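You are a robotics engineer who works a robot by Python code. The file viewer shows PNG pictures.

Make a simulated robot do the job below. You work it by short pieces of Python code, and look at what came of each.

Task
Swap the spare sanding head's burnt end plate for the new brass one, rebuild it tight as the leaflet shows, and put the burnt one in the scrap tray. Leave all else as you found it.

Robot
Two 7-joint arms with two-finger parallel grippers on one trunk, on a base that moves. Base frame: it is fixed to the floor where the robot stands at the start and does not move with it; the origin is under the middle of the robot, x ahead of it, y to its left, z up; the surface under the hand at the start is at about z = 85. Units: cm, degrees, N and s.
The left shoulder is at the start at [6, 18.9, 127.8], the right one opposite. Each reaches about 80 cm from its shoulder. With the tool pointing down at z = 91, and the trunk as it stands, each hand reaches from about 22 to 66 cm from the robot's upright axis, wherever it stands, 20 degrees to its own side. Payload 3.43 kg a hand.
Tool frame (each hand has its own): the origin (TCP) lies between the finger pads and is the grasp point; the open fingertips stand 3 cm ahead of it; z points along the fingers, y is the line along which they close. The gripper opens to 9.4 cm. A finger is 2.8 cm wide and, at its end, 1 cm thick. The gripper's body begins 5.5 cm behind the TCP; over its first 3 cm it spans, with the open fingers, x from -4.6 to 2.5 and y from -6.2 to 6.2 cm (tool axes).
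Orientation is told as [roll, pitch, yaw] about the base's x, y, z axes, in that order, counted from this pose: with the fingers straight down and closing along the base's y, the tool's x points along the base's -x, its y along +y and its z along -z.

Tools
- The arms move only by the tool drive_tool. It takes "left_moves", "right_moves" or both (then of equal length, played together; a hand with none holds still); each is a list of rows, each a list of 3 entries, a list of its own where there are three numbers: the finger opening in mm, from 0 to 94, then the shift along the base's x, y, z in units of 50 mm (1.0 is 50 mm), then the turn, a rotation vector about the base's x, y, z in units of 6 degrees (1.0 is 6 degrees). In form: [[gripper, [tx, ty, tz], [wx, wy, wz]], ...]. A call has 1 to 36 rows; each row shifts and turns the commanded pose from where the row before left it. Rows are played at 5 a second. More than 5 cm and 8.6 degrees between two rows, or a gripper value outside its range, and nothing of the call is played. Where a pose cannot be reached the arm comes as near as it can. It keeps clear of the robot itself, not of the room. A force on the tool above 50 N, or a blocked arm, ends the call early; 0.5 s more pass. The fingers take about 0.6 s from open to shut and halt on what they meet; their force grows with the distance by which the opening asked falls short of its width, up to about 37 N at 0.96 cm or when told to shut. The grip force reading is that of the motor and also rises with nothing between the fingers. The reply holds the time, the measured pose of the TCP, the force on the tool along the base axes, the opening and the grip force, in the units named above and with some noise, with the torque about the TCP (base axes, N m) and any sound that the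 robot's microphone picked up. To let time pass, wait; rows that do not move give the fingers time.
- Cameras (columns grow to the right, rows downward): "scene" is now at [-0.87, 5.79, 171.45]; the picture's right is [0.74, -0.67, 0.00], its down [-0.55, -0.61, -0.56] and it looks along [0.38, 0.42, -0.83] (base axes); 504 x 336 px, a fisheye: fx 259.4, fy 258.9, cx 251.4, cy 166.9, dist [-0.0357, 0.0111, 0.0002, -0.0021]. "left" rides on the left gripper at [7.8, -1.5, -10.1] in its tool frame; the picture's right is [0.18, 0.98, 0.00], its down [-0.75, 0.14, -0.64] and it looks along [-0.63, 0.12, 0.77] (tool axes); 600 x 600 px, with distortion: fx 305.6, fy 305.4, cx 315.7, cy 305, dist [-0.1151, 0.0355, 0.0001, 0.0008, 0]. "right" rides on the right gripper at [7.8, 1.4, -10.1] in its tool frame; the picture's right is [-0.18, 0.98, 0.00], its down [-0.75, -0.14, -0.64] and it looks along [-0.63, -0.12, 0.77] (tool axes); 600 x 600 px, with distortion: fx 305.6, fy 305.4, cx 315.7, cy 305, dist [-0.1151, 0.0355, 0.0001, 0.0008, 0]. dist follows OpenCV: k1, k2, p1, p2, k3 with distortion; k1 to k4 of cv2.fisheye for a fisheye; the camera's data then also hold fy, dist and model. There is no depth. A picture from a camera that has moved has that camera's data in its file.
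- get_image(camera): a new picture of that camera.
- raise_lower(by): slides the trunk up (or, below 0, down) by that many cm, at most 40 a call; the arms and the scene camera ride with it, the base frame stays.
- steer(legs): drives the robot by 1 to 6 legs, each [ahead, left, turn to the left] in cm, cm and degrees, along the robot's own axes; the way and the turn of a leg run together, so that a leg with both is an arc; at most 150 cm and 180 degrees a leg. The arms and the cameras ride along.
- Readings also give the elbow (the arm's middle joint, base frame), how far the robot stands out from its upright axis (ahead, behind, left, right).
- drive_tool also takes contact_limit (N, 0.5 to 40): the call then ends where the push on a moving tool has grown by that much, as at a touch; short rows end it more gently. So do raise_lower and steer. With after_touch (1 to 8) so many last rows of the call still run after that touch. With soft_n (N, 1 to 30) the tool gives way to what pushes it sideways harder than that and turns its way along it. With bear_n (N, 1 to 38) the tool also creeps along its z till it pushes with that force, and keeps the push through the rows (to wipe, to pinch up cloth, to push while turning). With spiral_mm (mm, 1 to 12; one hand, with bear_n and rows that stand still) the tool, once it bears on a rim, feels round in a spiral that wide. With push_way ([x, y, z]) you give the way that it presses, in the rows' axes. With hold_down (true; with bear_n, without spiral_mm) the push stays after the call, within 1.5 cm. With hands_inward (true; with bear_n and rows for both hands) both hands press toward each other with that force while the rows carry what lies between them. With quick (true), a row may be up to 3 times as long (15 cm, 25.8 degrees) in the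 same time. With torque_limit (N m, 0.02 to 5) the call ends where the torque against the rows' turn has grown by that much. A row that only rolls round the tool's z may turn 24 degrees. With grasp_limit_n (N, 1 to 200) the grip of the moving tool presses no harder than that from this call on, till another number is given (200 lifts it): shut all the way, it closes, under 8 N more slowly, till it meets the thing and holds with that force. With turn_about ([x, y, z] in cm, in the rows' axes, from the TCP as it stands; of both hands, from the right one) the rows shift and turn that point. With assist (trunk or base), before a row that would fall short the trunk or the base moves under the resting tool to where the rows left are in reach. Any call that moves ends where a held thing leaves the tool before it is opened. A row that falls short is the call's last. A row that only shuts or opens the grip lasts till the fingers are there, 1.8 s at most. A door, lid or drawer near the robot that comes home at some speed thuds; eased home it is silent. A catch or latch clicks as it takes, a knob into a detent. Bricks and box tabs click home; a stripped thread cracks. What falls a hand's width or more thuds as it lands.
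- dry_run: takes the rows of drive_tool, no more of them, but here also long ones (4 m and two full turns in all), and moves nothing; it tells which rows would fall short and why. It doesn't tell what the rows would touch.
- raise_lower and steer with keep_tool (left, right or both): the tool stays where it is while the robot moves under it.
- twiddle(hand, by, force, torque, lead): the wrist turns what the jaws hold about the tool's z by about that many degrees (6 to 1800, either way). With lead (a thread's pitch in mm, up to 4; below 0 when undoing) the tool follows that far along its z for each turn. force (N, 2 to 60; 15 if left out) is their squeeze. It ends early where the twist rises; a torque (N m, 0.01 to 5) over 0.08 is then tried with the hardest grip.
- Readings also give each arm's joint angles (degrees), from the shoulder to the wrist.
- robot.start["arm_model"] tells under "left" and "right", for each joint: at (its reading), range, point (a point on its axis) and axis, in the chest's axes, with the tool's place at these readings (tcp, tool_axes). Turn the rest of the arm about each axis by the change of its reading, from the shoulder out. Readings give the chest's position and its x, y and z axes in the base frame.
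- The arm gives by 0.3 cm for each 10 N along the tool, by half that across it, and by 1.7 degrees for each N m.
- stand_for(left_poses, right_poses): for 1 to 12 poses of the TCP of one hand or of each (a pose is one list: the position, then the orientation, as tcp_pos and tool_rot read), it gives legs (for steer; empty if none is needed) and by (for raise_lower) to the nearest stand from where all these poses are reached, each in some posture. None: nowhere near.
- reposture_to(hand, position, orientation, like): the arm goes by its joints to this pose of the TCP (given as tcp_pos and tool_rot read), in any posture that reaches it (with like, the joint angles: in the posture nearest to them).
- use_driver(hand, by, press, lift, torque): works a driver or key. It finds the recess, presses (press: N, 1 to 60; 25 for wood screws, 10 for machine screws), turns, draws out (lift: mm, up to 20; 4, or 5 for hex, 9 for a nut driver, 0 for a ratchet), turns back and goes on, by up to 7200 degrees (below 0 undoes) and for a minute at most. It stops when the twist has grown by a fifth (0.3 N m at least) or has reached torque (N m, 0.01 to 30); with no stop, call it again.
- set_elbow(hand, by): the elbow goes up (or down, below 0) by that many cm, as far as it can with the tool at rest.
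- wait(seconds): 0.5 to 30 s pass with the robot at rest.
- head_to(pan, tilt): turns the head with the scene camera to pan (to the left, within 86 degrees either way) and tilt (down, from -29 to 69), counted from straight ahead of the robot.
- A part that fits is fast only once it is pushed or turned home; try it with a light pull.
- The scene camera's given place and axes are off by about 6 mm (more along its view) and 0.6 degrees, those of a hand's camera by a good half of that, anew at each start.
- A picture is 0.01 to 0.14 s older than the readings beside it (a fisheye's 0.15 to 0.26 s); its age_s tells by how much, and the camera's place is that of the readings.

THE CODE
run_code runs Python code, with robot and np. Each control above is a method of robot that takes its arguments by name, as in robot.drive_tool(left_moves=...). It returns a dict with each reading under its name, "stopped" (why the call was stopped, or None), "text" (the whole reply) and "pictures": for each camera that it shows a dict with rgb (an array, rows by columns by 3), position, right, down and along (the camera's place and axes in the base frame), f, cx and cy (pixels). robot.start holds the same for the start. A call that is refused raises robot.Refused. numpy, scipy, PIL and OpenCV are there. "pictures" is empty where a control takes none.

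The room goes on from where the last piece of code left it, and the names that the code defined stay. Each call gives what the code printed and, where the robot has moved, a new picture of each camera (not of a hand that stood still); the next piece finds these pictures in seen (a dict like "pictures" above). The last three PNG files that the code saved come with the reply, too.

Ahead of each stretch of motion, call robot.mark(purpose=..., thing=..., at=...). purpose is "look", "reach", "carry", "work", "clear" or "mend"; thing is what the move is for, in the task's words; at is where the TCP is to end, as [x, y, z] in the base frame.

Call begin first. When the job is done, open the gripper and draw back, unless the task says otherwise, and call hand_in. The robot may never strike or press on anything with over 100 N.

Request:
begin()

```text
The code runs in /workdir/runs/start0.
clock: 0.0
left_tcp_pos: [17.27, 52.92, 113.06]
left_tool_rot: [-0.1, 0.0, 0.1]
left_ft_force: [-0.6, -0.3, -0.5]
left_moment: [-0.01, 0.0, 0.02]
left_grip_width: 9.43
left_finger_force: 0.1
left_joint angles: [71.6, 14.7, 24.6, 104.1, 0.0, 36.5, -71.6]
left_elbow: [11.38, 34.54, 153.42]
right_tcp_pos: [34.94, 0.27, 117.16]
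right_tool_rot: [-0.1, 0.0, 0.0]
right_ft_force: [-0.4, 0.3, -0.5]
right_moment: [0.0, 0.01, -0.02]
right_grip_width: 9.42
right_finger_force: 0.1
right_joint angles: [-33.5, 14.0, 13.6, 111.3, 0.0, 41.2, 33.5]
right_elbow: [17.95, -10.71, 155.34]
trunk travel left (down, up): [-85.0, 14.0]
robot x, y, heading: [0.03, -0.13, -0.1]
stands out: [40.4, 23.0, 59.1, 27.8]
chest position: [0.05, 0.16, 127.76]
chest axes: [[1.0, 0.0, -0.0006], [0.0, 1.0, -0.0015], [0.0006, 0.0015, 1.0]]
head pan, tilt: [47.8, 55.6]
at 0 s; pictures: scene, right, left
```

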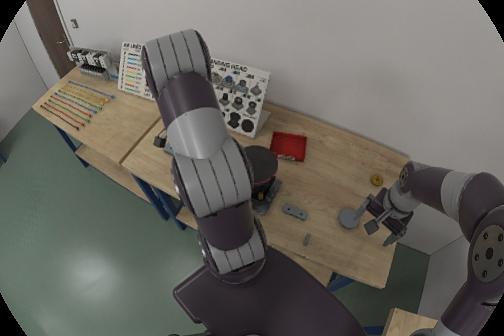

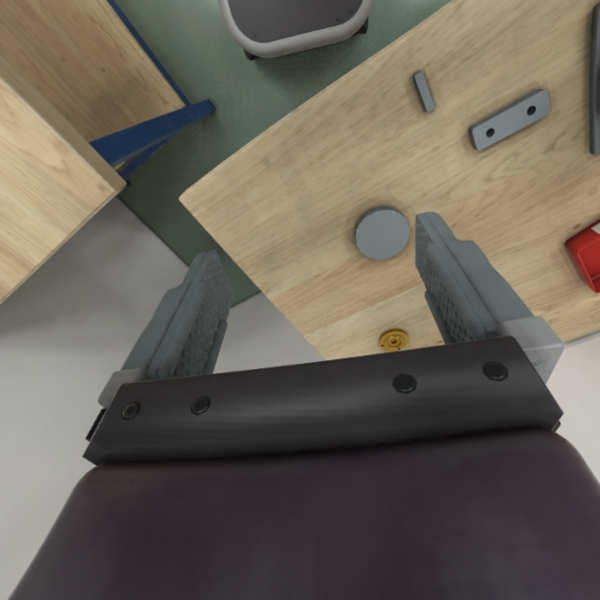

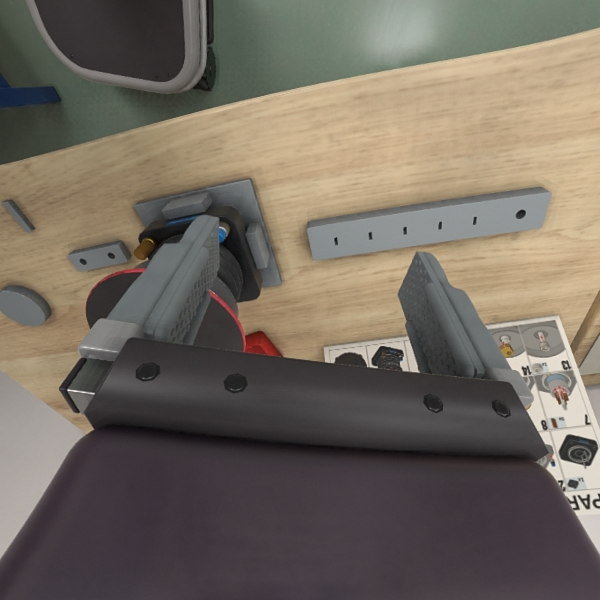

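```python
from PIL import Image
import cv2, json
S=robot.start
print(S.keys())
print(S['text'])
print(S['arm_model'])
for k,p in S['pictures'].items():
    print(k,{a:b for a,b in p.items() if a!='rgb'})
def save(p,name,box=None,scale=2,rot=0):
    im=Image.fromarray(np.asarray(p['rgb'] if isinstance(p,dict) else p).astype(np.uint8))
    if box: im=im.crop(box)
    im=im.resize((int(im.width*scale),int(im.height*scale)),Image.LANCZOS)
    if rot: im=im.rotate(rot,expand=True)
    im.save(name)
save(S['pictures']['scene'],'a.png',scale=3)
save(S['pictures']['scene'],'b.png',box=(190,50,330,250),scale=6)
save(S['pictures']['left'],'c.png',scale=2,rot=180)
```

```text
dict_keys(['stopped', 'text', 'clock', 'left_tcp_pos', 'left_tool_rot', 'left_ft_force', 'left_moment', 'left_grip_width', 'left_finger_force', 'left_joint angles', 'left_elbow', 'right_tcp_pos', 'right_tool_rot', 'right_ft_force', 'right_moment', 'right_grip_width', 'right_finger_force', 'right_joint angles', 'right_elbow', 'trunk travel left (down, up)', 'robot x, y, heading', 'stands out', 'chest position', 'chest axes', 'head pan, tilt', 'pictures', 'arm_model'])
clock: 0.0
left_tcp_pos: [17.27, 52.92, 113.06]
left_tool_rot: [-0.1, 0.0, 0.1]
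left_ft_force: [-0.6, -0.3, -0.5]
left_moment: [-0.01, 0.0, 0.02]
left_grip_width: 9.43
left_finger_force: 0.1
left_joint angles: [71.6, 14.7, 24.6, 104.1, 0.0, 36.5, -71.6]
left_elbow: [11.38, 34.54, 153.42]
right_tcp_pos: [34.94, 0.27, 117.16]
right_tool_rot: [-0.1, 0.0, 0.0]
right_ft_force: [-0.4, 0.3, -0.5]
right_moment: [0.0, 0.01, -0.02]
right_grip_width: 9.42
right_finger_force: 0.1
right_joint angles: [-33.5, 14.0, 13.6, 111.3, 0.0, 41.2, 33.5]
right_elbow: [17.95, -10.71, 155.34]
trunk travel left (down, up): [-85.0, 14.0]
robot x, y, heading: [0.03, -0.13, -0.1]
stands out: [40.4, 23.0, 59.1, 27.8]
chest position: [0.05, 0.16, 127.76]
chest axes: [[1.0, 0.0, -0.0006], [0.0, 1.0, -0.0015], [0.0006, 0.0015, 1.0]]
head pan, tilt: [47.8, 55.6]
{'left': {'at': [71.59, 14.74, 24.63, 104.12, -0.02, 36.49, -71.58], 'range': [[-129.0, 129.0], [-18.0, 155.0], [-26.0, 95.0], [2.0, 147.0], [-164.0, 164.0], [-115.0, 55.0], [-172.0, 172.0]], 'point': [[5.93, 18.71, -9.93], [5.92, 18.69, 0.07], [7.19, 22.51, 15.43], [11.21, 34.59, 25.52], [13.72, 42.13, 20.64], [17.19, 52.53, 5.88], [17.19, 52.54, -1.12]], 'axis': [[-0.0006, -0.0015, 1.0], [-0.9488, 0.3159, -0.0001], [-0.9488, 0.3159, -0.0001], [-0.9488, 0.3159, -0.0001], [-0.1884, -0.5657, 0.8028], [-0.9487, 0.3161, 0.0001], [-0.0005, -0.0018, 1.0]], 'slides': [False, False, False, False, False, False, False], 'tcp': [17.2, 52.57, -14.62], 'tool_axes': [[-1.0, 0.0001, -0.0005], [0.0001, 1.0, 0.0018], [0.0005, 0.0018, -1.0]]}, 'right': {'at': [-33.5, 13.96, 13.55, 111.29, 0.03, 41.18, 33.47], 'range': [[-129.0, 129.0], [-18.0, 155.0], [-26.0, 95.0], [2.0, 147.0], [-164.0, 164.0], [-115.0, 55.0], [-172.0, 172.0]], 'point': [[5.93, -19.06, -9.98], [5.92, -19.07, 0.02], [9.11, -16.98, 15.43], [17.78, -11.25, 27.92], [24.71, -6.66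, 23.7], [34.82, 0.05, 9.88], [34.83, 0.06, 2.88]], 'axis': [[0.0006, 0.0015, -1.0], [-0.5519, 0.8339, 0.0009], [-0.5519, 0.8339, 0.0009], [-0.5519, 0.8339, 0.0009], [0.5497, 0.3646, -0.7516], [-0.5516, 0.8341, 0.0013], [0.0006, 0.0019, -1.0]], 'slides': [False, False, False, False, False, False, False], 'tcp': [34.84, 0.09, -10.62], 'tool_axes': [[-1.0, -0.0002, -0.0006], [-0.0002, 1.0, 0.0019], [0.0006, 0.0019, -1.0]]}}
scene {'position': array([ -0.87,   5.79, 171.45]), 'right': array([ 7.404e-01, -6.722e-01,  5.000e-04]), 'down': array([-0.5547, -0.6115, -0.5642]), 'along': array([ 0.3796,  0.4174, -0.8256]), 'f': 259.4, 'cx': 251.4, 'cy': 166.9, 'fy': 258.9, 'dist': array([-0.0357,  0.0111,  0.0002, -0.0021]), 'model': 'fisheye', 'age_s': 0.249}
right {'position': array([ 27.22,   1.91, 126.93]), 'right': array([ 1.829e-01,  9.831e-01, -8.000e-04]), 'down': array([ 0.7537, -0.1397,  0.6422]), 'along': array([ 0.6313, -0.1181, -0.7664]), 'f': 305.6, 'cx': 315.7, 'cy': 305.0, 'fy': 305.4, 'dist': array([-1.151e-01,  3.550e-02,  1.000e-04,  8.000e-04,  0.000e+00]), 'model': 'radial', 'age_s': 0.03}
left {'position': array([  9.51,  51.52, 122.93]), 'right': array([-0.1837,  0.983 , -0.0034]), 'down': array([0.754 , 0.1431, 0.6411]), 'along': array([ 0.6306,  0.1153, -0.7675]), 'f': 305.6, 'cx': 315.7, 'cy': 305.0, 'fy': 305.4, 'dist': array([-1.151e-01,  3.550e-02,  1.000e-04,  8.000e-04,  0.000e+00]), 'model': 'radial', 'age_s': 0.051}
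at 0 s; pictures: a.png, b.png, c.png
```

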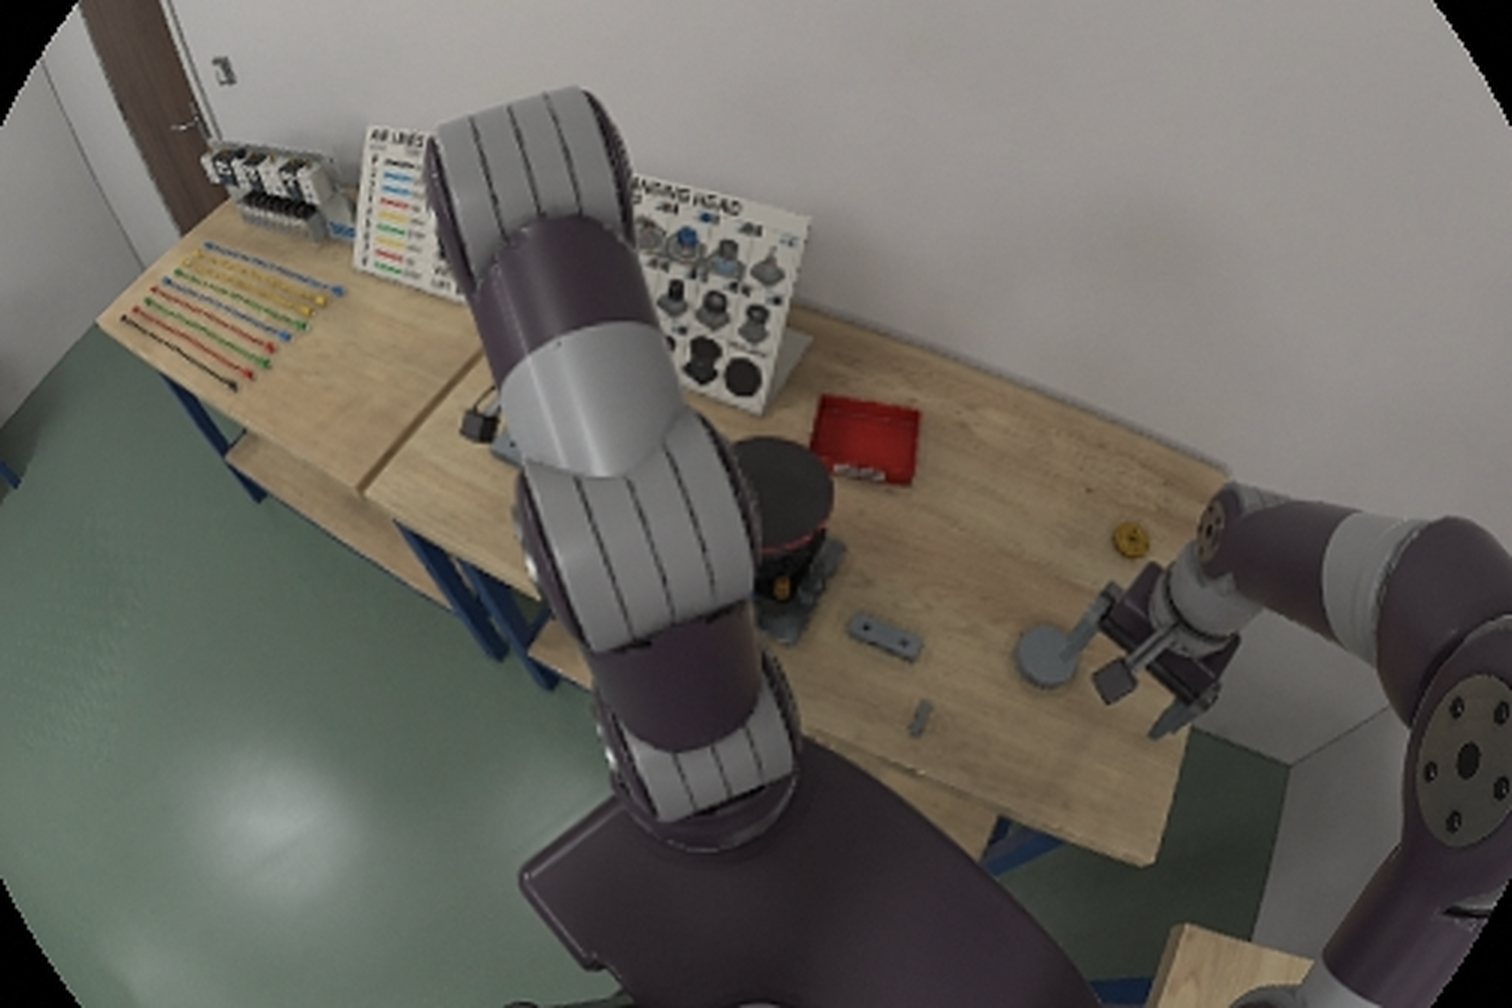

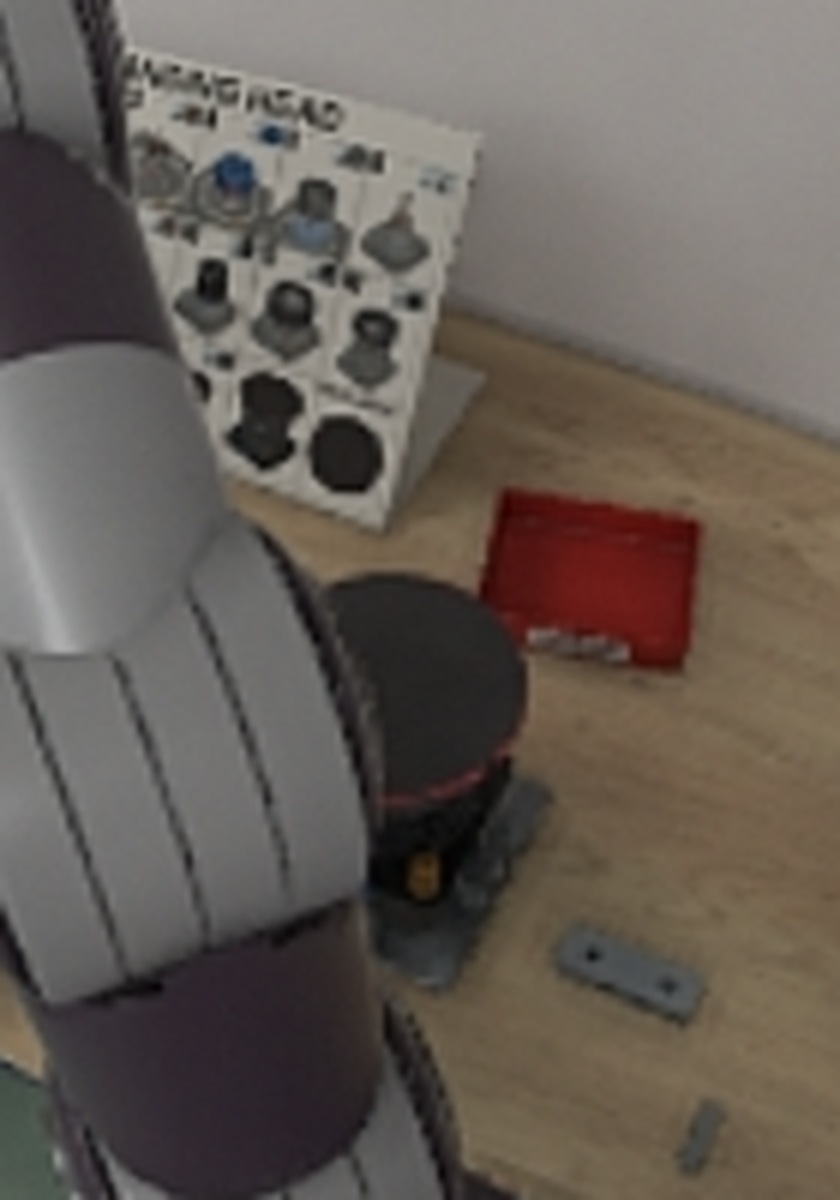

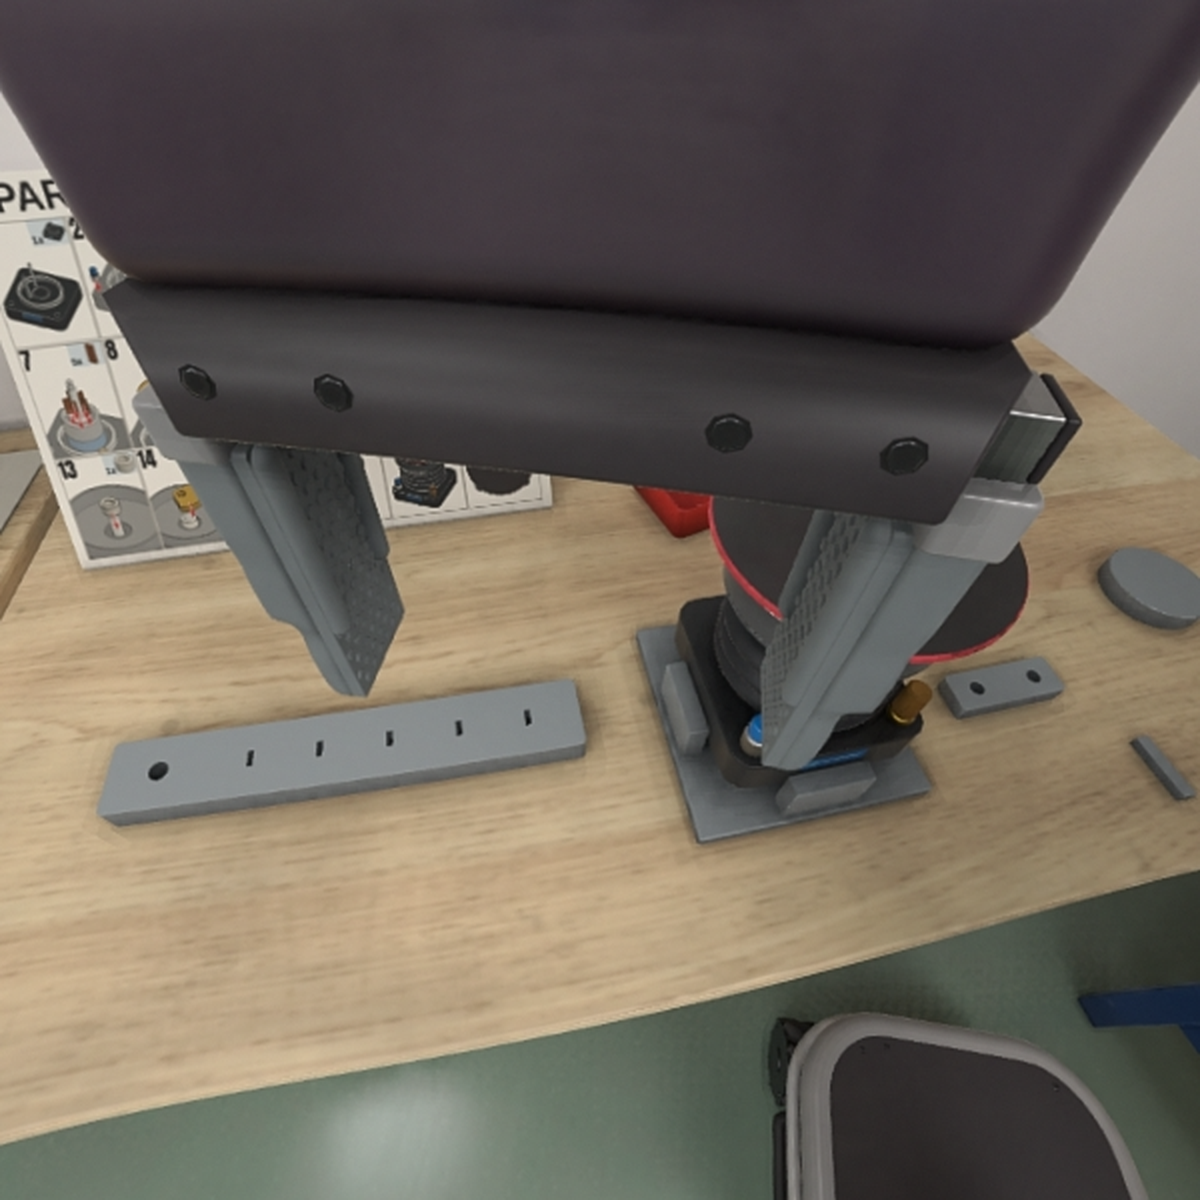

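```python
from scipy.spatial.transform import Rotation as Rot
def ray(p,u,v):
    K=np.array([[p['f'],0,p['cx']],[0,p['fy'],p['cy']],[0,0,1.]])
    pt=np.array([[[u,v]]],float)
    if p['model']=='fisheye':
        n=cv2.fisheye.undistortPoints(pt,K,np.array(p['dist'],float))[0,0]
    else:
        n=cv2.undistortPointsIter(pt,K,np.array(p['dist'],float),None,None,(3,100,1e-9))[0,0]
    d=n[0]*np.array(p['right'])+n[1]*np.array(p['down'])+np.array(p['along'])
    return np.array(p['position'],float),d/np.linalg.norm(d)
def onz(p,u,v,z):
    o,d=ray(p,u,v); return o+d*(z-o[2])/d[2]
def proj(p,X):
    X=np.atleast_2d(np.array(X,float))-p['position']
    c=np.stack([X@p['right'],X@p['down'],X@p['along']],1)
    x=c[:,0]/c[:,2];y=c[:,1]/c[:,2]
    D=p['dist']
    if p['model']=='fisheye':
        r=np.hypot(c[:,0],c[:,1]);th=np.arctan2(r,c[:,2])
        td=th*(1+D[0]*th**2+D[1]*th**4+D[2]*th**6+D[3]*th**8)
        xd=td*c[:,0]/np.maximum(r,1e-9);yd=td*c[:,1]/np.maximum(r,1e-9)
    else:
        r2=x*x+y*y;k=1+D[0]*r2+D[1]*r2**2+D[4]*r2**3
        xd=x*k+2*D[2]*x*y+D[3]*(r2+2*x*x);yd=y*k+D[2]*(r2+2*y*y)+2*D[3]*x*y
    return np.stack([p['f']*xd+p['cx'],p['fy']*yd+p['cy']],1)
def tri(*obs):
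    A=np.zeros((3,3));b=np.zeros(3);rs=[]
    for p,u,v in obs:
        o,d=ray(p,u,v);M=np.eye(3)-np.outer(d,d);A+=M;b+=M@o;rs.append((o,M))
    X=np.linalg.solve(A,b)
    return X,[round(float(np.linalg.norm(M@(X-o))),2) for o,M in rs]
np.set_printoptions(precision=2,suppress=True,linewidth=150)
P0=S['pictures'];sc,L0,R0=P0['scene'],P0['left'],P0['right']
print('hole1',tri((L0,83,261),(R0,490.5,132.5),(sc,301,213.7)))
print('hole2',tri((L0,111,255.5),(R0,531.5,110.5),(sc,289,209)))
print('disc',tri((L0,22,304),(R0,382,234),(sc,348.3,218)))
print('brass',tri((R0,394,341),(sc,376.7,180)))
for n,uv in dict(c1=(32,107),c2=(383,288),c3=(409,156),c4=(121,164),lf1=(254,138),tray=(288,147),jig=(263,214),t2=(395,308)).items():
    print(n,onz(sc,*uv,85))
for n,uv in dict(e1=(0,165),e2=(300,95),e3=(599,28),j1=(250,178),j2=(135,204),j3=(282,286),lf=(324,346),lf2=(558,315)).items():
    print(n,onz(L0,*uv,85))
print(onz(R0,180,198,85),onz(R0,450,2,85))
def ortho(p,z,x0,x1,y0,y1,s=10):
    xs=np.arange(x1,x0,-1/s);ys=np.arange(y1,y0,-1/s)
    X,Y=np.meshgrid(xs,ys,indexing='ij')
    uv=proj(p,np.stack([X.ravel(),Y.ravel(),np.full(X.size,z)],1)).astype(np.float32)
    return cv2.remap(np.asarray(p['rgb']).astype(np.uint8),uv[:,0].reshape(X.shape),uv[:,1].reshape(X.shape),cv2.INTER_CUBIC)
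Image.fromarray(ortho(sc,85,-40,90,-50,130,6)).save('a.png')
```

```text
hole1 (array([37.47, 21.65, 86.56]), [0.09, 0.21, 0.23])
hole2 (array([35.73, 26.18, 86.49]), [0.19, 0.28, 0.34])
disc (array([49.09,  7.55, 86.37]), [0.29, 0.13, 0.31])
brass (array([72.37,  8.7 , 86.56]), [0.26, 0.26])
c1 [-45.64 199.18  85.  ]
c2 [ 38.41 -20.48  85.  ]
c3 [99.94  2.78 85.  ]
c4 [-3.49 90.07 85.  ]
lf1 [50.08 60.13 85.  ]
tray [57.53 46.61 85.  ]
jig [28.04 31.29 85.  ]
t2 [ 35.78 -29.57  85.  ]
e1 [25.49 13.86 85.  ]
e2 [12.41 50.22 85.  ]
e3 [ 1.31 77.63 85.  ]
j1 [22.25 45.59 85.  ]
j2 [28.02 30.53 85.  ]
j3 [37.89 51.41 85.  ]
lf [49.98 60.5  85.  ]
lf2 [34.94 99.76 85.  ]
[ 38.67 -19.93  85.  ] [24.26 16.44 85.  ]
at 0 s; pictures: a.png
```

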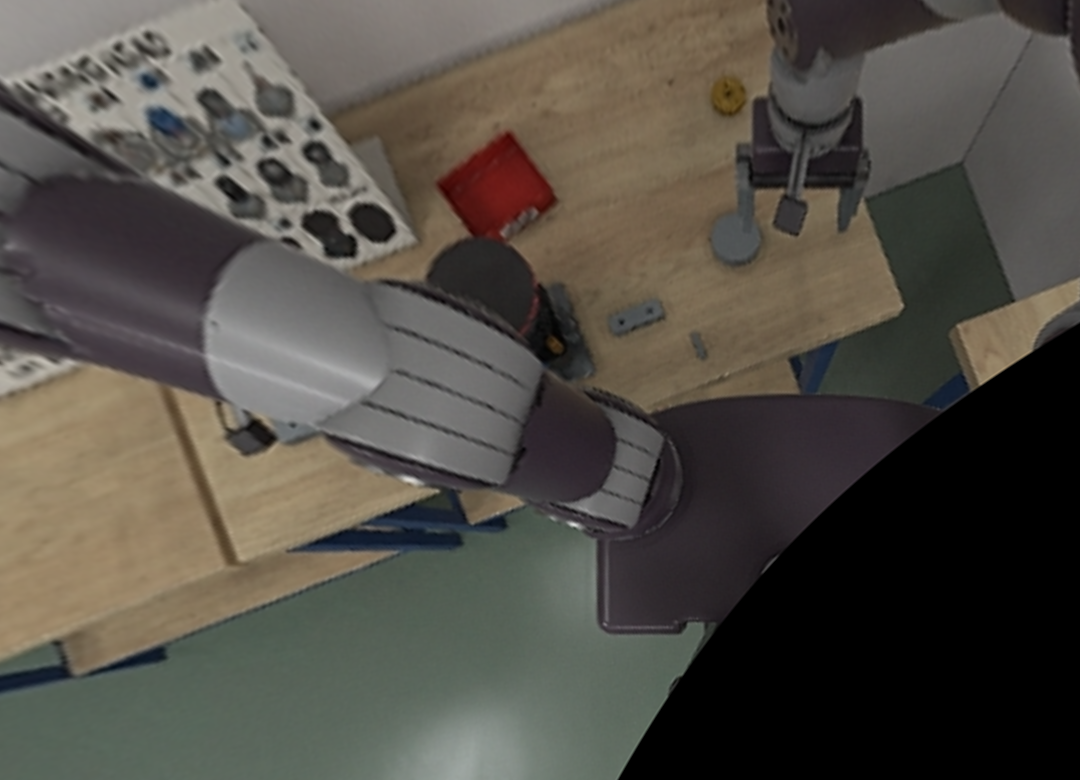

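```python
TH=np.radians(20.9)
Aax=np.array([np.cos(TH),np.sin(TH),0]);Lax=np.array([-np.sin(TH),np.cos(TH),0]);Zax=np.array([0,0,1.])
def B(X): X=np.array(X,float);return np.array([X@Aax,X@Lax,X[2]])
def W(a,l,z): return a*Aax+l*Lax+z*Zax
def onplane(p,u,v,n,c):
    o,d=ray(p,u,v);return o+d*(c-o@n)/(d@n)
print('leaf BR',B(onz(sc,254,138,85)),'TR',B(onplane(sc,270,72,Lax,38.7)))
print('leaf BL',B(onz(L0,558,315,85)))
for uv in [(250,178),(135,204),(282,286)]: print('jig',B(onz(L0,*uv,85.5)))
for uv in [(336,241),(370.5,236),(405,230.5),(440,225.5),(475,220.5),(521,214)]: print('rack',B(onz(L0,*uv,87)))
for z in (100,102,104,106):
    print(z,[B(onz(sc,*uv,z)) for uv in [(256,146),(277.5,163),(256,184)]],[B(onz(L0,*uv,z)) for uv in [(86,310),(130,269),(245,340)]])
for z in (10,20,30): print('base',z,onz(L0,195,88,z),onz(R0,255,55,z),onz(R0,365,25,z))
save(L0,'a.png',box=(60,160,320,380),scale=4.5,rot=180)
save(R0,'b.png',box=(340,40,600,370),scale=3.5,rot=180)
```

```text
leaf BR [68.24 38.31 85.  ] TR [ 83.1  38.7 111. ]
leaf BL [68.23 80.73 85.  ]
jig [36.92 34.78 85.5 ]
jig [36.94 18.87 85.5 ]
jig [53.39 34.65 85.5 ]
rack [46.49 43.82 87.  ]
rack [46.53 48.34 87.  ]
rack [46.48 52.81 87.  ]
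rack [46.49 57.32 87.  ]
rack [46.48 61.85 87.  ]
rack [46.45 67.83 87.  ]
100 [array([ 53.58,  30.35, 100.  ]), array([ 50.25,  20.59, 100.  ]), array([ 39.58,  23.44, 100.  ])] [array([ 42.48,  17.13, 100.  ]), array([ 38.76,  25.03, 100.  ]), array([ 49.63,  32.74, 100.  ])]
102 [array([ 52.11,  29.66, 102.  ]), array([ 48.88,  20.18, 102.  ]), array([ 38.5 ,  22.94, 102.  ])] [array([ 41.15,  19.54, 102.  ]), array([ 37.76,  26.75, 102.  ]), array([ 47.68,  33.79, 102.  ])]
104 [array([ 50.65,  28.97, 104.  ]), array([ 47.51,  19.76, 104.  ]), array([ 37.43,  22.44, 104.  ])] [array([ 39.82,  21.95, 104.  ]), array([ 36.76,  28.47, 104.  ]), array([ 45.73,  34.83, 104.  ])]
106 [array([ 49.18,  28.28, 106.  ]), array([ 46.14,  19.34, 106.  ]), array([ 36.36,  21.95, 106.  ])] [array([ 38.5 ,  24.36, 106.  ]), array([ 35.75,  30.19, 106.  ]), array([ 43.78,  35.88, 106.  ])]
base 10 [21.55 14.53 10.  ] [ 20.88 -16.16  10.  ] [19.87 17.94 10.  ]
base 20 [20.48 17.81 20.  ] [ 21.42 -14.62  20.  ] [20.5  16.57 20.  ]
base 30 [19.41 21.08 30.  ] [ 21.96 -13.07  30.  ] [21.13 15.2  30.  ]
at 0 s; pictures: a.png, b.png
```

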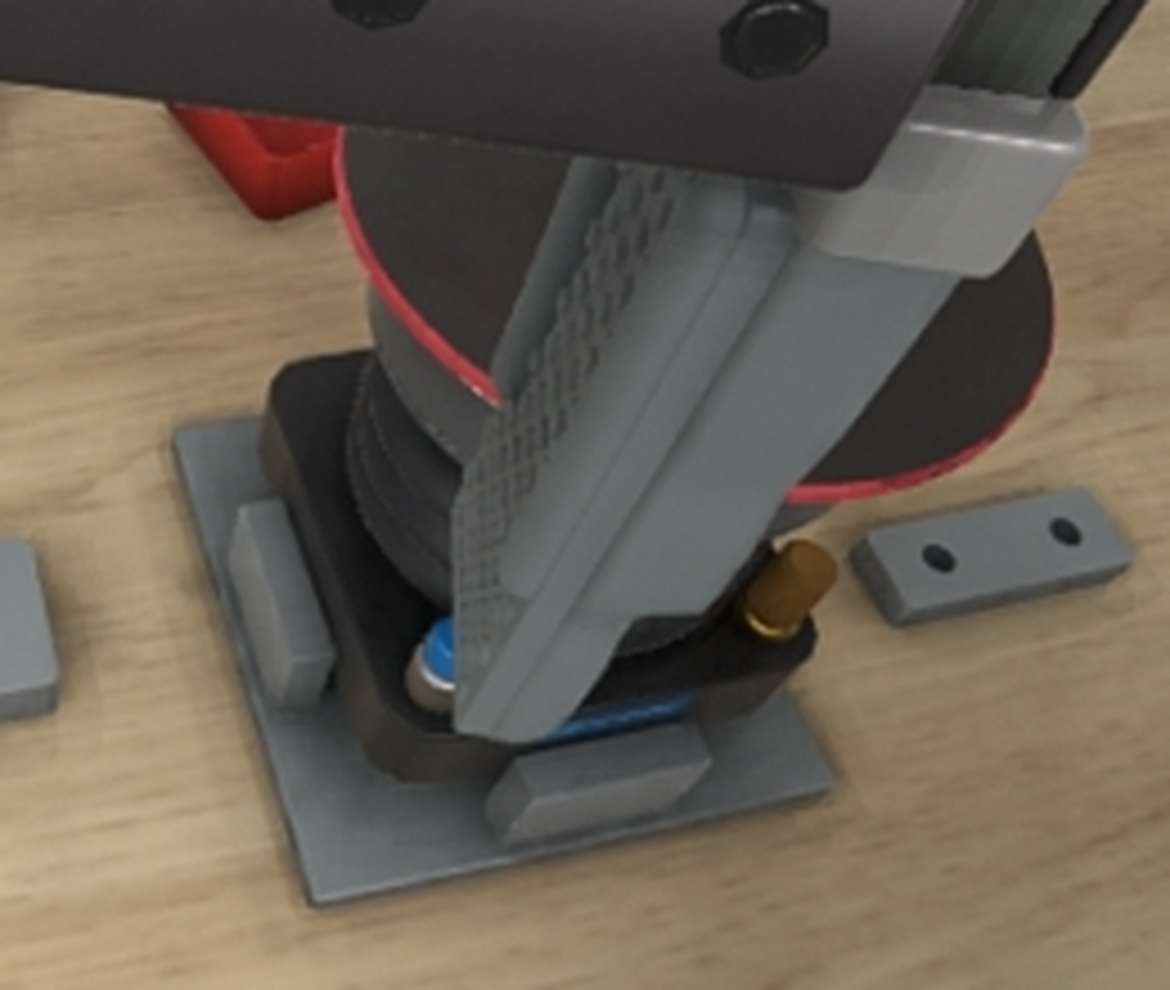

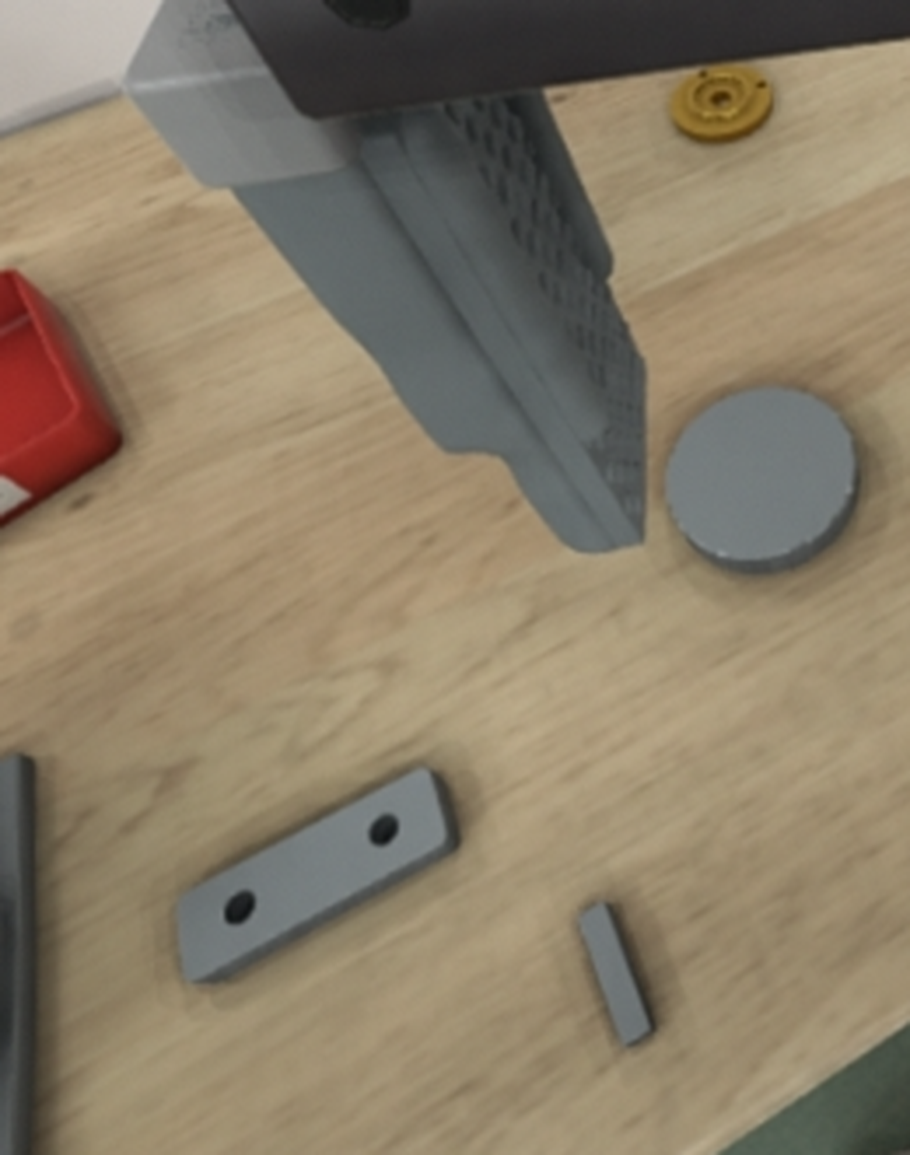

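```python
RD=np.diag([-1.,1,-1])
ST={'r':S}
def upd(r):
    ST['r']=r;return r
def Rof(rpy): return Rot.from_euler('xyz',rpy,degrees=True).as_matrix()@RD
def rpy(R): return Rot.from_matrix(R@RD).as_euler('xyz',degrees=True)
def RB(yaw=0,pitch=0,roll=0):  # tool attitude in bench axes
    return Rof([roll,pitch,yaw+np.degrees(TH)])
def pose(h,r=None):
    r=r or ST['r'];return np.array(r[h+'_tcp_pos'],float),Rof(r[h+'_tool_rot'])
def show(r=None,hs=('left','right')):
    r=r or ST['r']
    print('t',r['clock'],'stopped:',r['stopped'])
    for h in hs:
        e=np.array(r[h+'_tool_rot'],float);e[2]-=np.degrees(TH)
        print(h,'B',B(r[h+'_tcp_pos']),'rpy',e,'F',B(r[h+'_ft_force']),'M',B(r[h+'_moment']),'w',r[h+'_grip_width'],'gf',r[h+'_finger_force'],'q',r[h+'_joint angles'])
    for ln in r['text'].split('\n'):
        k=ln.split(':')[0]
        if not (k.startswith('left_') or k.startswith('right_') or k in('clock','trunk travel left (down, up)','robot x, y, heading','stands out','chest position','chest axes','head pan, tilt')): print('  >',ln)
tgt=W(1,26,0)[:2]-np.array(S['robot x, y, heading'][:2])
th=np.radians(21.0);c,s=np.cos(-th/2),np.sin(-th/2)
leg=np.array([[c,-s],[s,c]])@tgt/np.sinc(th/2/np.pi)
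print(leg)
robot.mark(purpose='reach',thing='spare sanding head',at=list(W(36,26,117)))
r=upd(robot.steer(legs=[[float(leg[0]),float(leg[1]),21.0]]));print(r['text'])
r=upd(robot.head_to(pan=0,tilt=58));show()
```

```text
[-3.74 26.03]
clock: 2.4
left_tcp_pos: [-11.11, 80.71, 112.87]
left_tool_rot: [-0.2, 0.2, 20.9]
left_ft_force: [-0.3, 0.8, 0.3]
left_moment: [0.01, -0.01, -0.01]
left_grip_width: 9.43
left_finger_force: 0.0
left_joint angles: [71.6, 14.9, 24.6, 104.0, 0.0, 36.6, -71.6]
left_elbow: [-10.01, 61.36, 153.38]
right_tcp_pos: [24.12, 37.88, 117.02]
right_tool_rot: [-0.2, 0.0, 20.9]
right_ft_force: [0.0, -0.3, -0.2]
right_moment: [-0.02, 0.01, 0.01]
right_grip_width: 9.42
right_finger_force: 0.1
right_joint angles: [-33.6, 14.1, 13.5, 111.2, -0.1, 41.3, 33.6]
right_elbow: [12.29, 21.06, 155.75]
trunk travel left (down, up): [-85.0, 14.0]
robot x, y, heading: [-8.29, 24.93, 20.7]
stands out: [40.4, 26.2, 59.3, 27.6]
chest position: [-8.43, 25.26, 127.77]
chest axes: [[0.9347, 0.3554, -0.0005], [-0.3554, 0.9347, -0.0028], [-0.0006, 0.0028, 1.0]]
head pan, tilt: [47.8, 55.6]
t 4.0 stopped: None
left B [ 18.52  79.05 112.96] rpy [-0.1  0.2  0. ] F [-0.21  0.29  0.3 ] M [ 0.02 -0.04  0.  ] w 9.43 gf 0.0 q [71.6, 14.8, 24.6, 104.1, 0.0, 36.6, -71.5]
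right B [ 35.99  26.54 117.12] rpy [-0.1  0.  -0.1] F [-0.09  0.04  0.8 ] M [ 0.04 -0.01 -0.01] w 9.42 gf 0.1 q [-33.5, 14.0, 13.5, 111.2, 0.0, 41.3, 33.5]
at 4 s; pictures: scene, right, left
```

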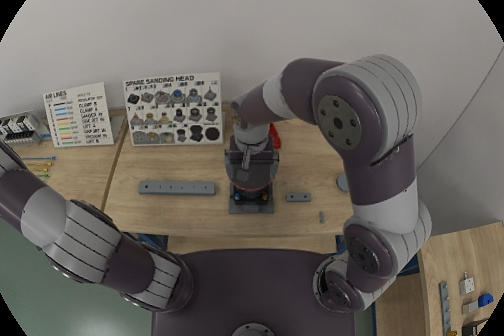

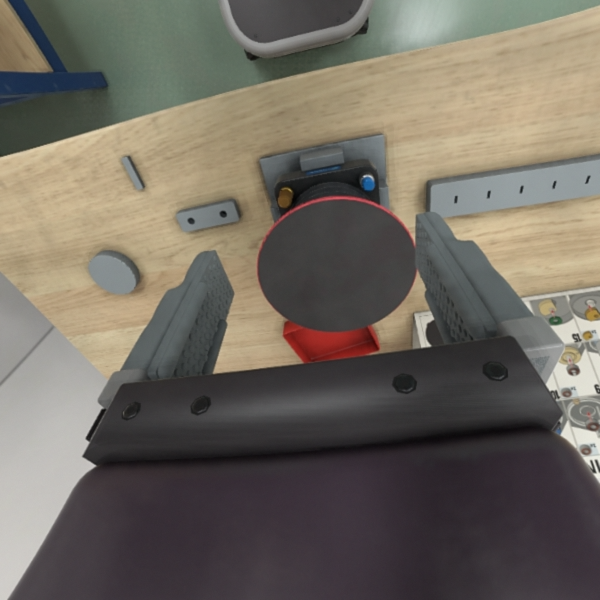

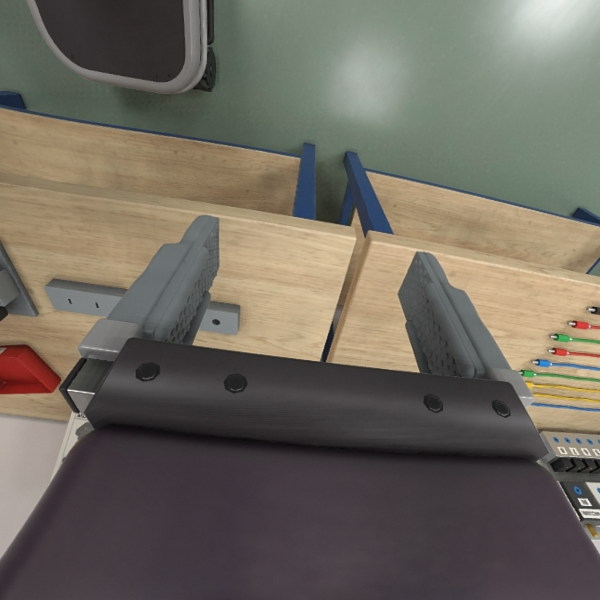

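```python
from scipy.spatial.transform import Slerp
SC1,R1,L1=seen['scene'],seen['right'],seen['left']
CAMT={}
for h in('left','right'):
    p,R=pose(h,S);c=P0[h]
    CAMT[h]=dict(position=R.T@(c['position']-p),right=R.T@c['right'],down=R.T@c['down'],along=R.T@c['along'])
print(CAMT)
def vcam(h,p,R):
    c=dict(P0[h]);t=CAMT[h]
    c['position']=p+R@t['position']
    for k in('right','down','along'): c[k]=R@t[k]
    return c
def path_rows(p0,R0_,g0,wps,vmax=3.6,wmax=7.5,smooth=True,nmin=1):
    # wps: list of (pos,R,grip); flowing path with rounded corners and eased ends
    P=[p0]+[np.array(w[0],float) for w in wps];Rs=[R0_]+[w[1] for w in wps];G=[g0]+[w[2] for w in wps]
    d=[max(np.linalg.norm(P[i+1]-P[i])/vmax,np.degrees(Rot.from_matrix(Rs[i+1]@Rs[i].T).magnitude())/wmax,1e-3) for i in range(len(wps))]
    s=np.r_[0,np.cumsum(d)];T=s[-1]
    n=max(int(np.ceil(T+(1.2 if smooth and T>1.5 else 0))),nmin)
    w=np.ones(n)
    if smooth and n>=3: w[0]=.5;w[-1]=.35
    if smooth and n>=5: w[-2]=.8
    while T*w.max()/w.sum()>1.08: w=np.insert(w,len(w)//2,1.)
    t=np.minimum(np.cumsum(w)/w.sum()*T,T)
    sl=Slerp(s,Rot.from_matrix(np.array(Rs)));P=np.array(P)
    rows=[];pp,RR=p0,R0_
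    for ti in t:
        p=np.array([np.interp(ti,s,P[:,k]) for k in range(3)]);R=sl(ti).as_matrix()
        rows.append([float(np.clip(np.interp(ti,s,G),0,94)),list(map(float,(p-pp)/5)),list(map(float,np.degrees(Rot.from_matrix(R@RR.T).as_rotvec())/6))])
        pp,RR=p,R
    return rows
GR={'left':94,'right':94}
def plan(h,wps,**k):
    p,R=pose(h)
    wps=[(w[0],w[1],(w[2] if len(w)>2 else GR[h])) for w in wps]
    return path_rows(p,R,GR[h],wps,**k)
def still(h,n=1,g=None): return [[GR[h] if g is None else g,[0,0,0],[0,0,0]] for _ in range(n)]
def drive(left=None,right=None,**k):
    a={}
    n=max(len(left or []),len(right or []))
    for h,rows in(('left',left),('right',right)):
        if rows:
            rows=rows+[[rows[-1][0],[0,0,0],[0,0,0]] for _ in range(n-len(rows))]
            a[h+'_moves']=rows
    r=upd(robot.drive_tool(**a,**k))
    for h in('left','right'):
        if h+'_moves' in a: GR[h]=a[h+'_moves'][-1][0]
    return r
def dry(left=None,right=None):
    a={}
    n=max(len(left or []),len(right or []))
    for h,rows in(('left',left),('right',right)):
        if rows: a[h+'_moves']=rows+[[rows[-1][0],[0,0,0],[0,0,0]] for _ in range(n-len(rows))]
    return robot.dry_run(**a)['text']
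def mark(purpose,thing,at): robot.mark(purpose=purpose,thing=thing,at=[float(x) for x in at])
TL=tri((SC1,122.5,80.5),)[0] if 0 else None
print(tri((SC1,220.5,72),(sc,270,72)),B(tri((SC1,220.5,72),(sc,270,72))[0]))
LC=[W(83,80.7,111),W(83,38.5,111),W(68.2,38.5,85),W(68.2,80.7,85)]
for (a,z,pit) in [(65,109,-43),(66,108,-50),(66,110,-58),(68,108,-55),(70,108,-62)]:
    for yaw in(0,):
        c=vcam('left',W(a,60,z),RB(yaw,pit));print(a,z,pit,B(c['position']),proj(c,LC).round().tolist())
```

```text
{'left': {'position': array([ 7.76, -1.4 , -9.87]), 'right': array([0.18, 0.98, 0.  ]), 'down': array([-0.75,  0.14, -0.64]), 'along': array([-0.63,  0.12,  0.77])}, 'right': {'position': array([ 7.72,  1.62, -9.77]), 'right': array([-0.18,  0.98, -0.  ]), 'down': array([-0.75, -0.14, -0.64]), 'along': array([-0.63, -0.12,  0.77])}}
(array([ 61.9 ,  64.04, 112.71]), [0.07, 0.07]) [ 80.67  37.74 112.71]
65 109 -43 [ 52.59  58.6  110.92] [[477.0, 365.0], [70.0, 312.0], [-58.0, -230.0], [617.0, 35.0]]
66 108 -50 [ 53.45  58.6  108.4 ] [[482.0, 356.0], [68.0, 300.0], [-442.0, -784.0], [720.0, -44.0]]
66 110 -58 [ 53.52  58.6  108.65] [[488.0, 316.0], [74.0, 255.0], [-3013.0, -5047.0], [1069.0, -389.0]]
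68 108 -55 [ 55.46  58.6  107.3 ] [[495.0, 346.0], [56.0, 286.0], [-3380.0, -5115.0], [1073.0, -332.0]]
70 108 -62 [ 57.64  58.6  105.78] [[510.0, 334.0], [43.0, 267.0], [-179350.0, -260965.0], [4640.0, -3125.0]]
at 4 s; pictures: none, as the robot has not moved
```

```python
def leafpt(s,t): # s 0..1 left->right, t 0..1 bottom->top
    return W(68.2+t*12.5,80.5-s*42.3,85.3+t*27.3)
for (a,z,pit) in [(62,111,-48),(64,112,-45),(64,114,-42),(66,114,-42),(64,109,-47),(62,106,-55),(60,104,-62)]:
    c=vcam('left',W(a,60,z),RB(-5,pit));print(a,z,pit,B(c['position']))
    for t in(0.9,0.6,0.3,0.02): print('    ',proj(c,[leafpt(s,t) for s in(0,.33,.67,1)]).round().tolist())
print(dry(left=plan('left',[(W(63,60,110),RB(-5,-48))])))
```

```text
62 111 -48 [ 49.4   59.69 111.83]
     [[505.0, 325.0], [376.0, 307.0], [232.0, 287.0], [100.0, 269.0]]
     [[538.0, 241.0], [397.0, 215.0], [237.0, 192.0], [90.0, 175.0]]
     [[576.0, 137.0], [420.0, 105.0], [245.0, 79.0], [78.0, 59.0]]
     [[638.0, 3.0], [448.0, -21.0], [253.0, -55.0], [39.0, -115.0]]
64 112 -45 [ 51.46  59.69 113.49]
     [[518.0, 323.0], [381.0, 304.0], [228.0, 283.0], [87.0, 265.0]]
     [[550.0, 231.0], [402.0, 205.0], [234.0, 181.0], [79.0, 165.0]]
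     [[587.0, 122.0], [424.0, 90.0], [242.0, 63.0], [67.0, 41.0]]
     [[653.0, -24.0], [452.0, -43.0], [250.0, -79.0], [21.0, -153.0]]
64 114 -42 [ 51.55  59.68 116.14]
     [[517.0, 310.0], [382.0, 291.0], [230.0, 272.0], [91.0, 254.0]]
     [[544.0, 219.0], [400.0, 193.0], [237.0, 171.0], [87.0, 155.0]]
     [[575.0, 113.0], [420.0, 83.0], [247.0, 58.0], [81.0, 38.0]]
     [[624.0, -17.0], [442.0, -37.0], [256.0, -69.0], [52.0, -127.0]]
66 114 -42 [ 53.55  59.68 116.14]
     [[531.0, 308.0], [388.0, 287.0], [225.0, 266.0], [76.0, 248.0]]
     [[562.0, 209.0], [408.0, 181.0], [232.0, 157.0], [70.0, 141.0]]
     [[599.0, 93.0], [429.0, 62.0], [243.0, 34.0], [58.0, 8.0]]
     [[672.0, -69.0], [458.0, -80.0], [250.0, -119.0], [1.0, -218.0]]
64 109 -47 [ 51.41  59.69 110.05]
     [[516.0, 348.0], [378.0, 330.0], [224.0, 309.0], [82.0, 289.0]]
     [[552.0, 259.0], [400.0, 233.0], [228.0, 209.0], [70.0, 190.0]]
     [[594.0, 149.0], [426.0, 115.0], [235.0, 87.0], [54.0, 65.0]]
     [[667.0, 2.0], [456.0, -22.0], [243.0, -58.0], [0.0, -133.0]]
62 106 -55 [ 49.39  59.69 105.3 ]
     [[499.0, 354.0], [371.0, 336.0], [229.0, 315.0], [98.0, 294.0]]
     [[540.0, 277.0], [395.0, 251.0], [230.0, 226.0], [79.0, 206.0]]
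     [[593.0, 174.0], [425.0, 139.0], [234.0, 108.0], [54.0, 86.0]]
     [[684.0, 25.0], [463.0, -3.0], [238.0, -44.0], [-20.0, -125.0]]
60 104 -62 [ 47.57  59.68 101.78]
     [[486.0, 347.0], [367.0, 329.0], [235.0, 308.0], [113.0, 288.0]]
     [[528.0, 280.0], [390.0, 255.0], [235.0, 229.0], [92.0, 209.0]]
     [[585.0, 188.0], [422.0, 151.0], [236.0, 119.0], [62.0, 97.0]]
     [[685.0, 47.0], [465.0, 13.0], [238.0, -31.0], [-19.0, -110.0]]
every row is in reach
at 4 s; pictures: scene
```

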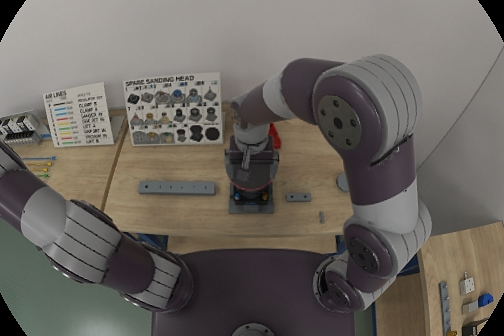

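```python
t=W(63,60,111)
mark('look','leaflet',t)
r=drive(left=plan('left',[(t,RB(-5,-42))]));show(hs=['left'])
print(r['pictures'].keys())
V1=robot.get_image(camera='left')['pictures']['left']
save(V1,'a.png',box=(0,0,600,400),scale=2.6,rot=180)
```

```text
t 8.0 stopped: None
left B [ 62.84  60.11 111.08] rpy [ -0.4 -42.   -4.9] F [-0.57 -0.1  -0.6 ] M [ 0.02 -0.01 -0.01] w 9.43 gf 0.1 q [21.2, 28.0, 43.6, 64.5, 74.4, 18.0, -93.6]
  > left joints allow a turn about the tool's z of: [120.0, -290.0]
dict_keys([])
at 8 s; pictures: scene, left, a.png
```

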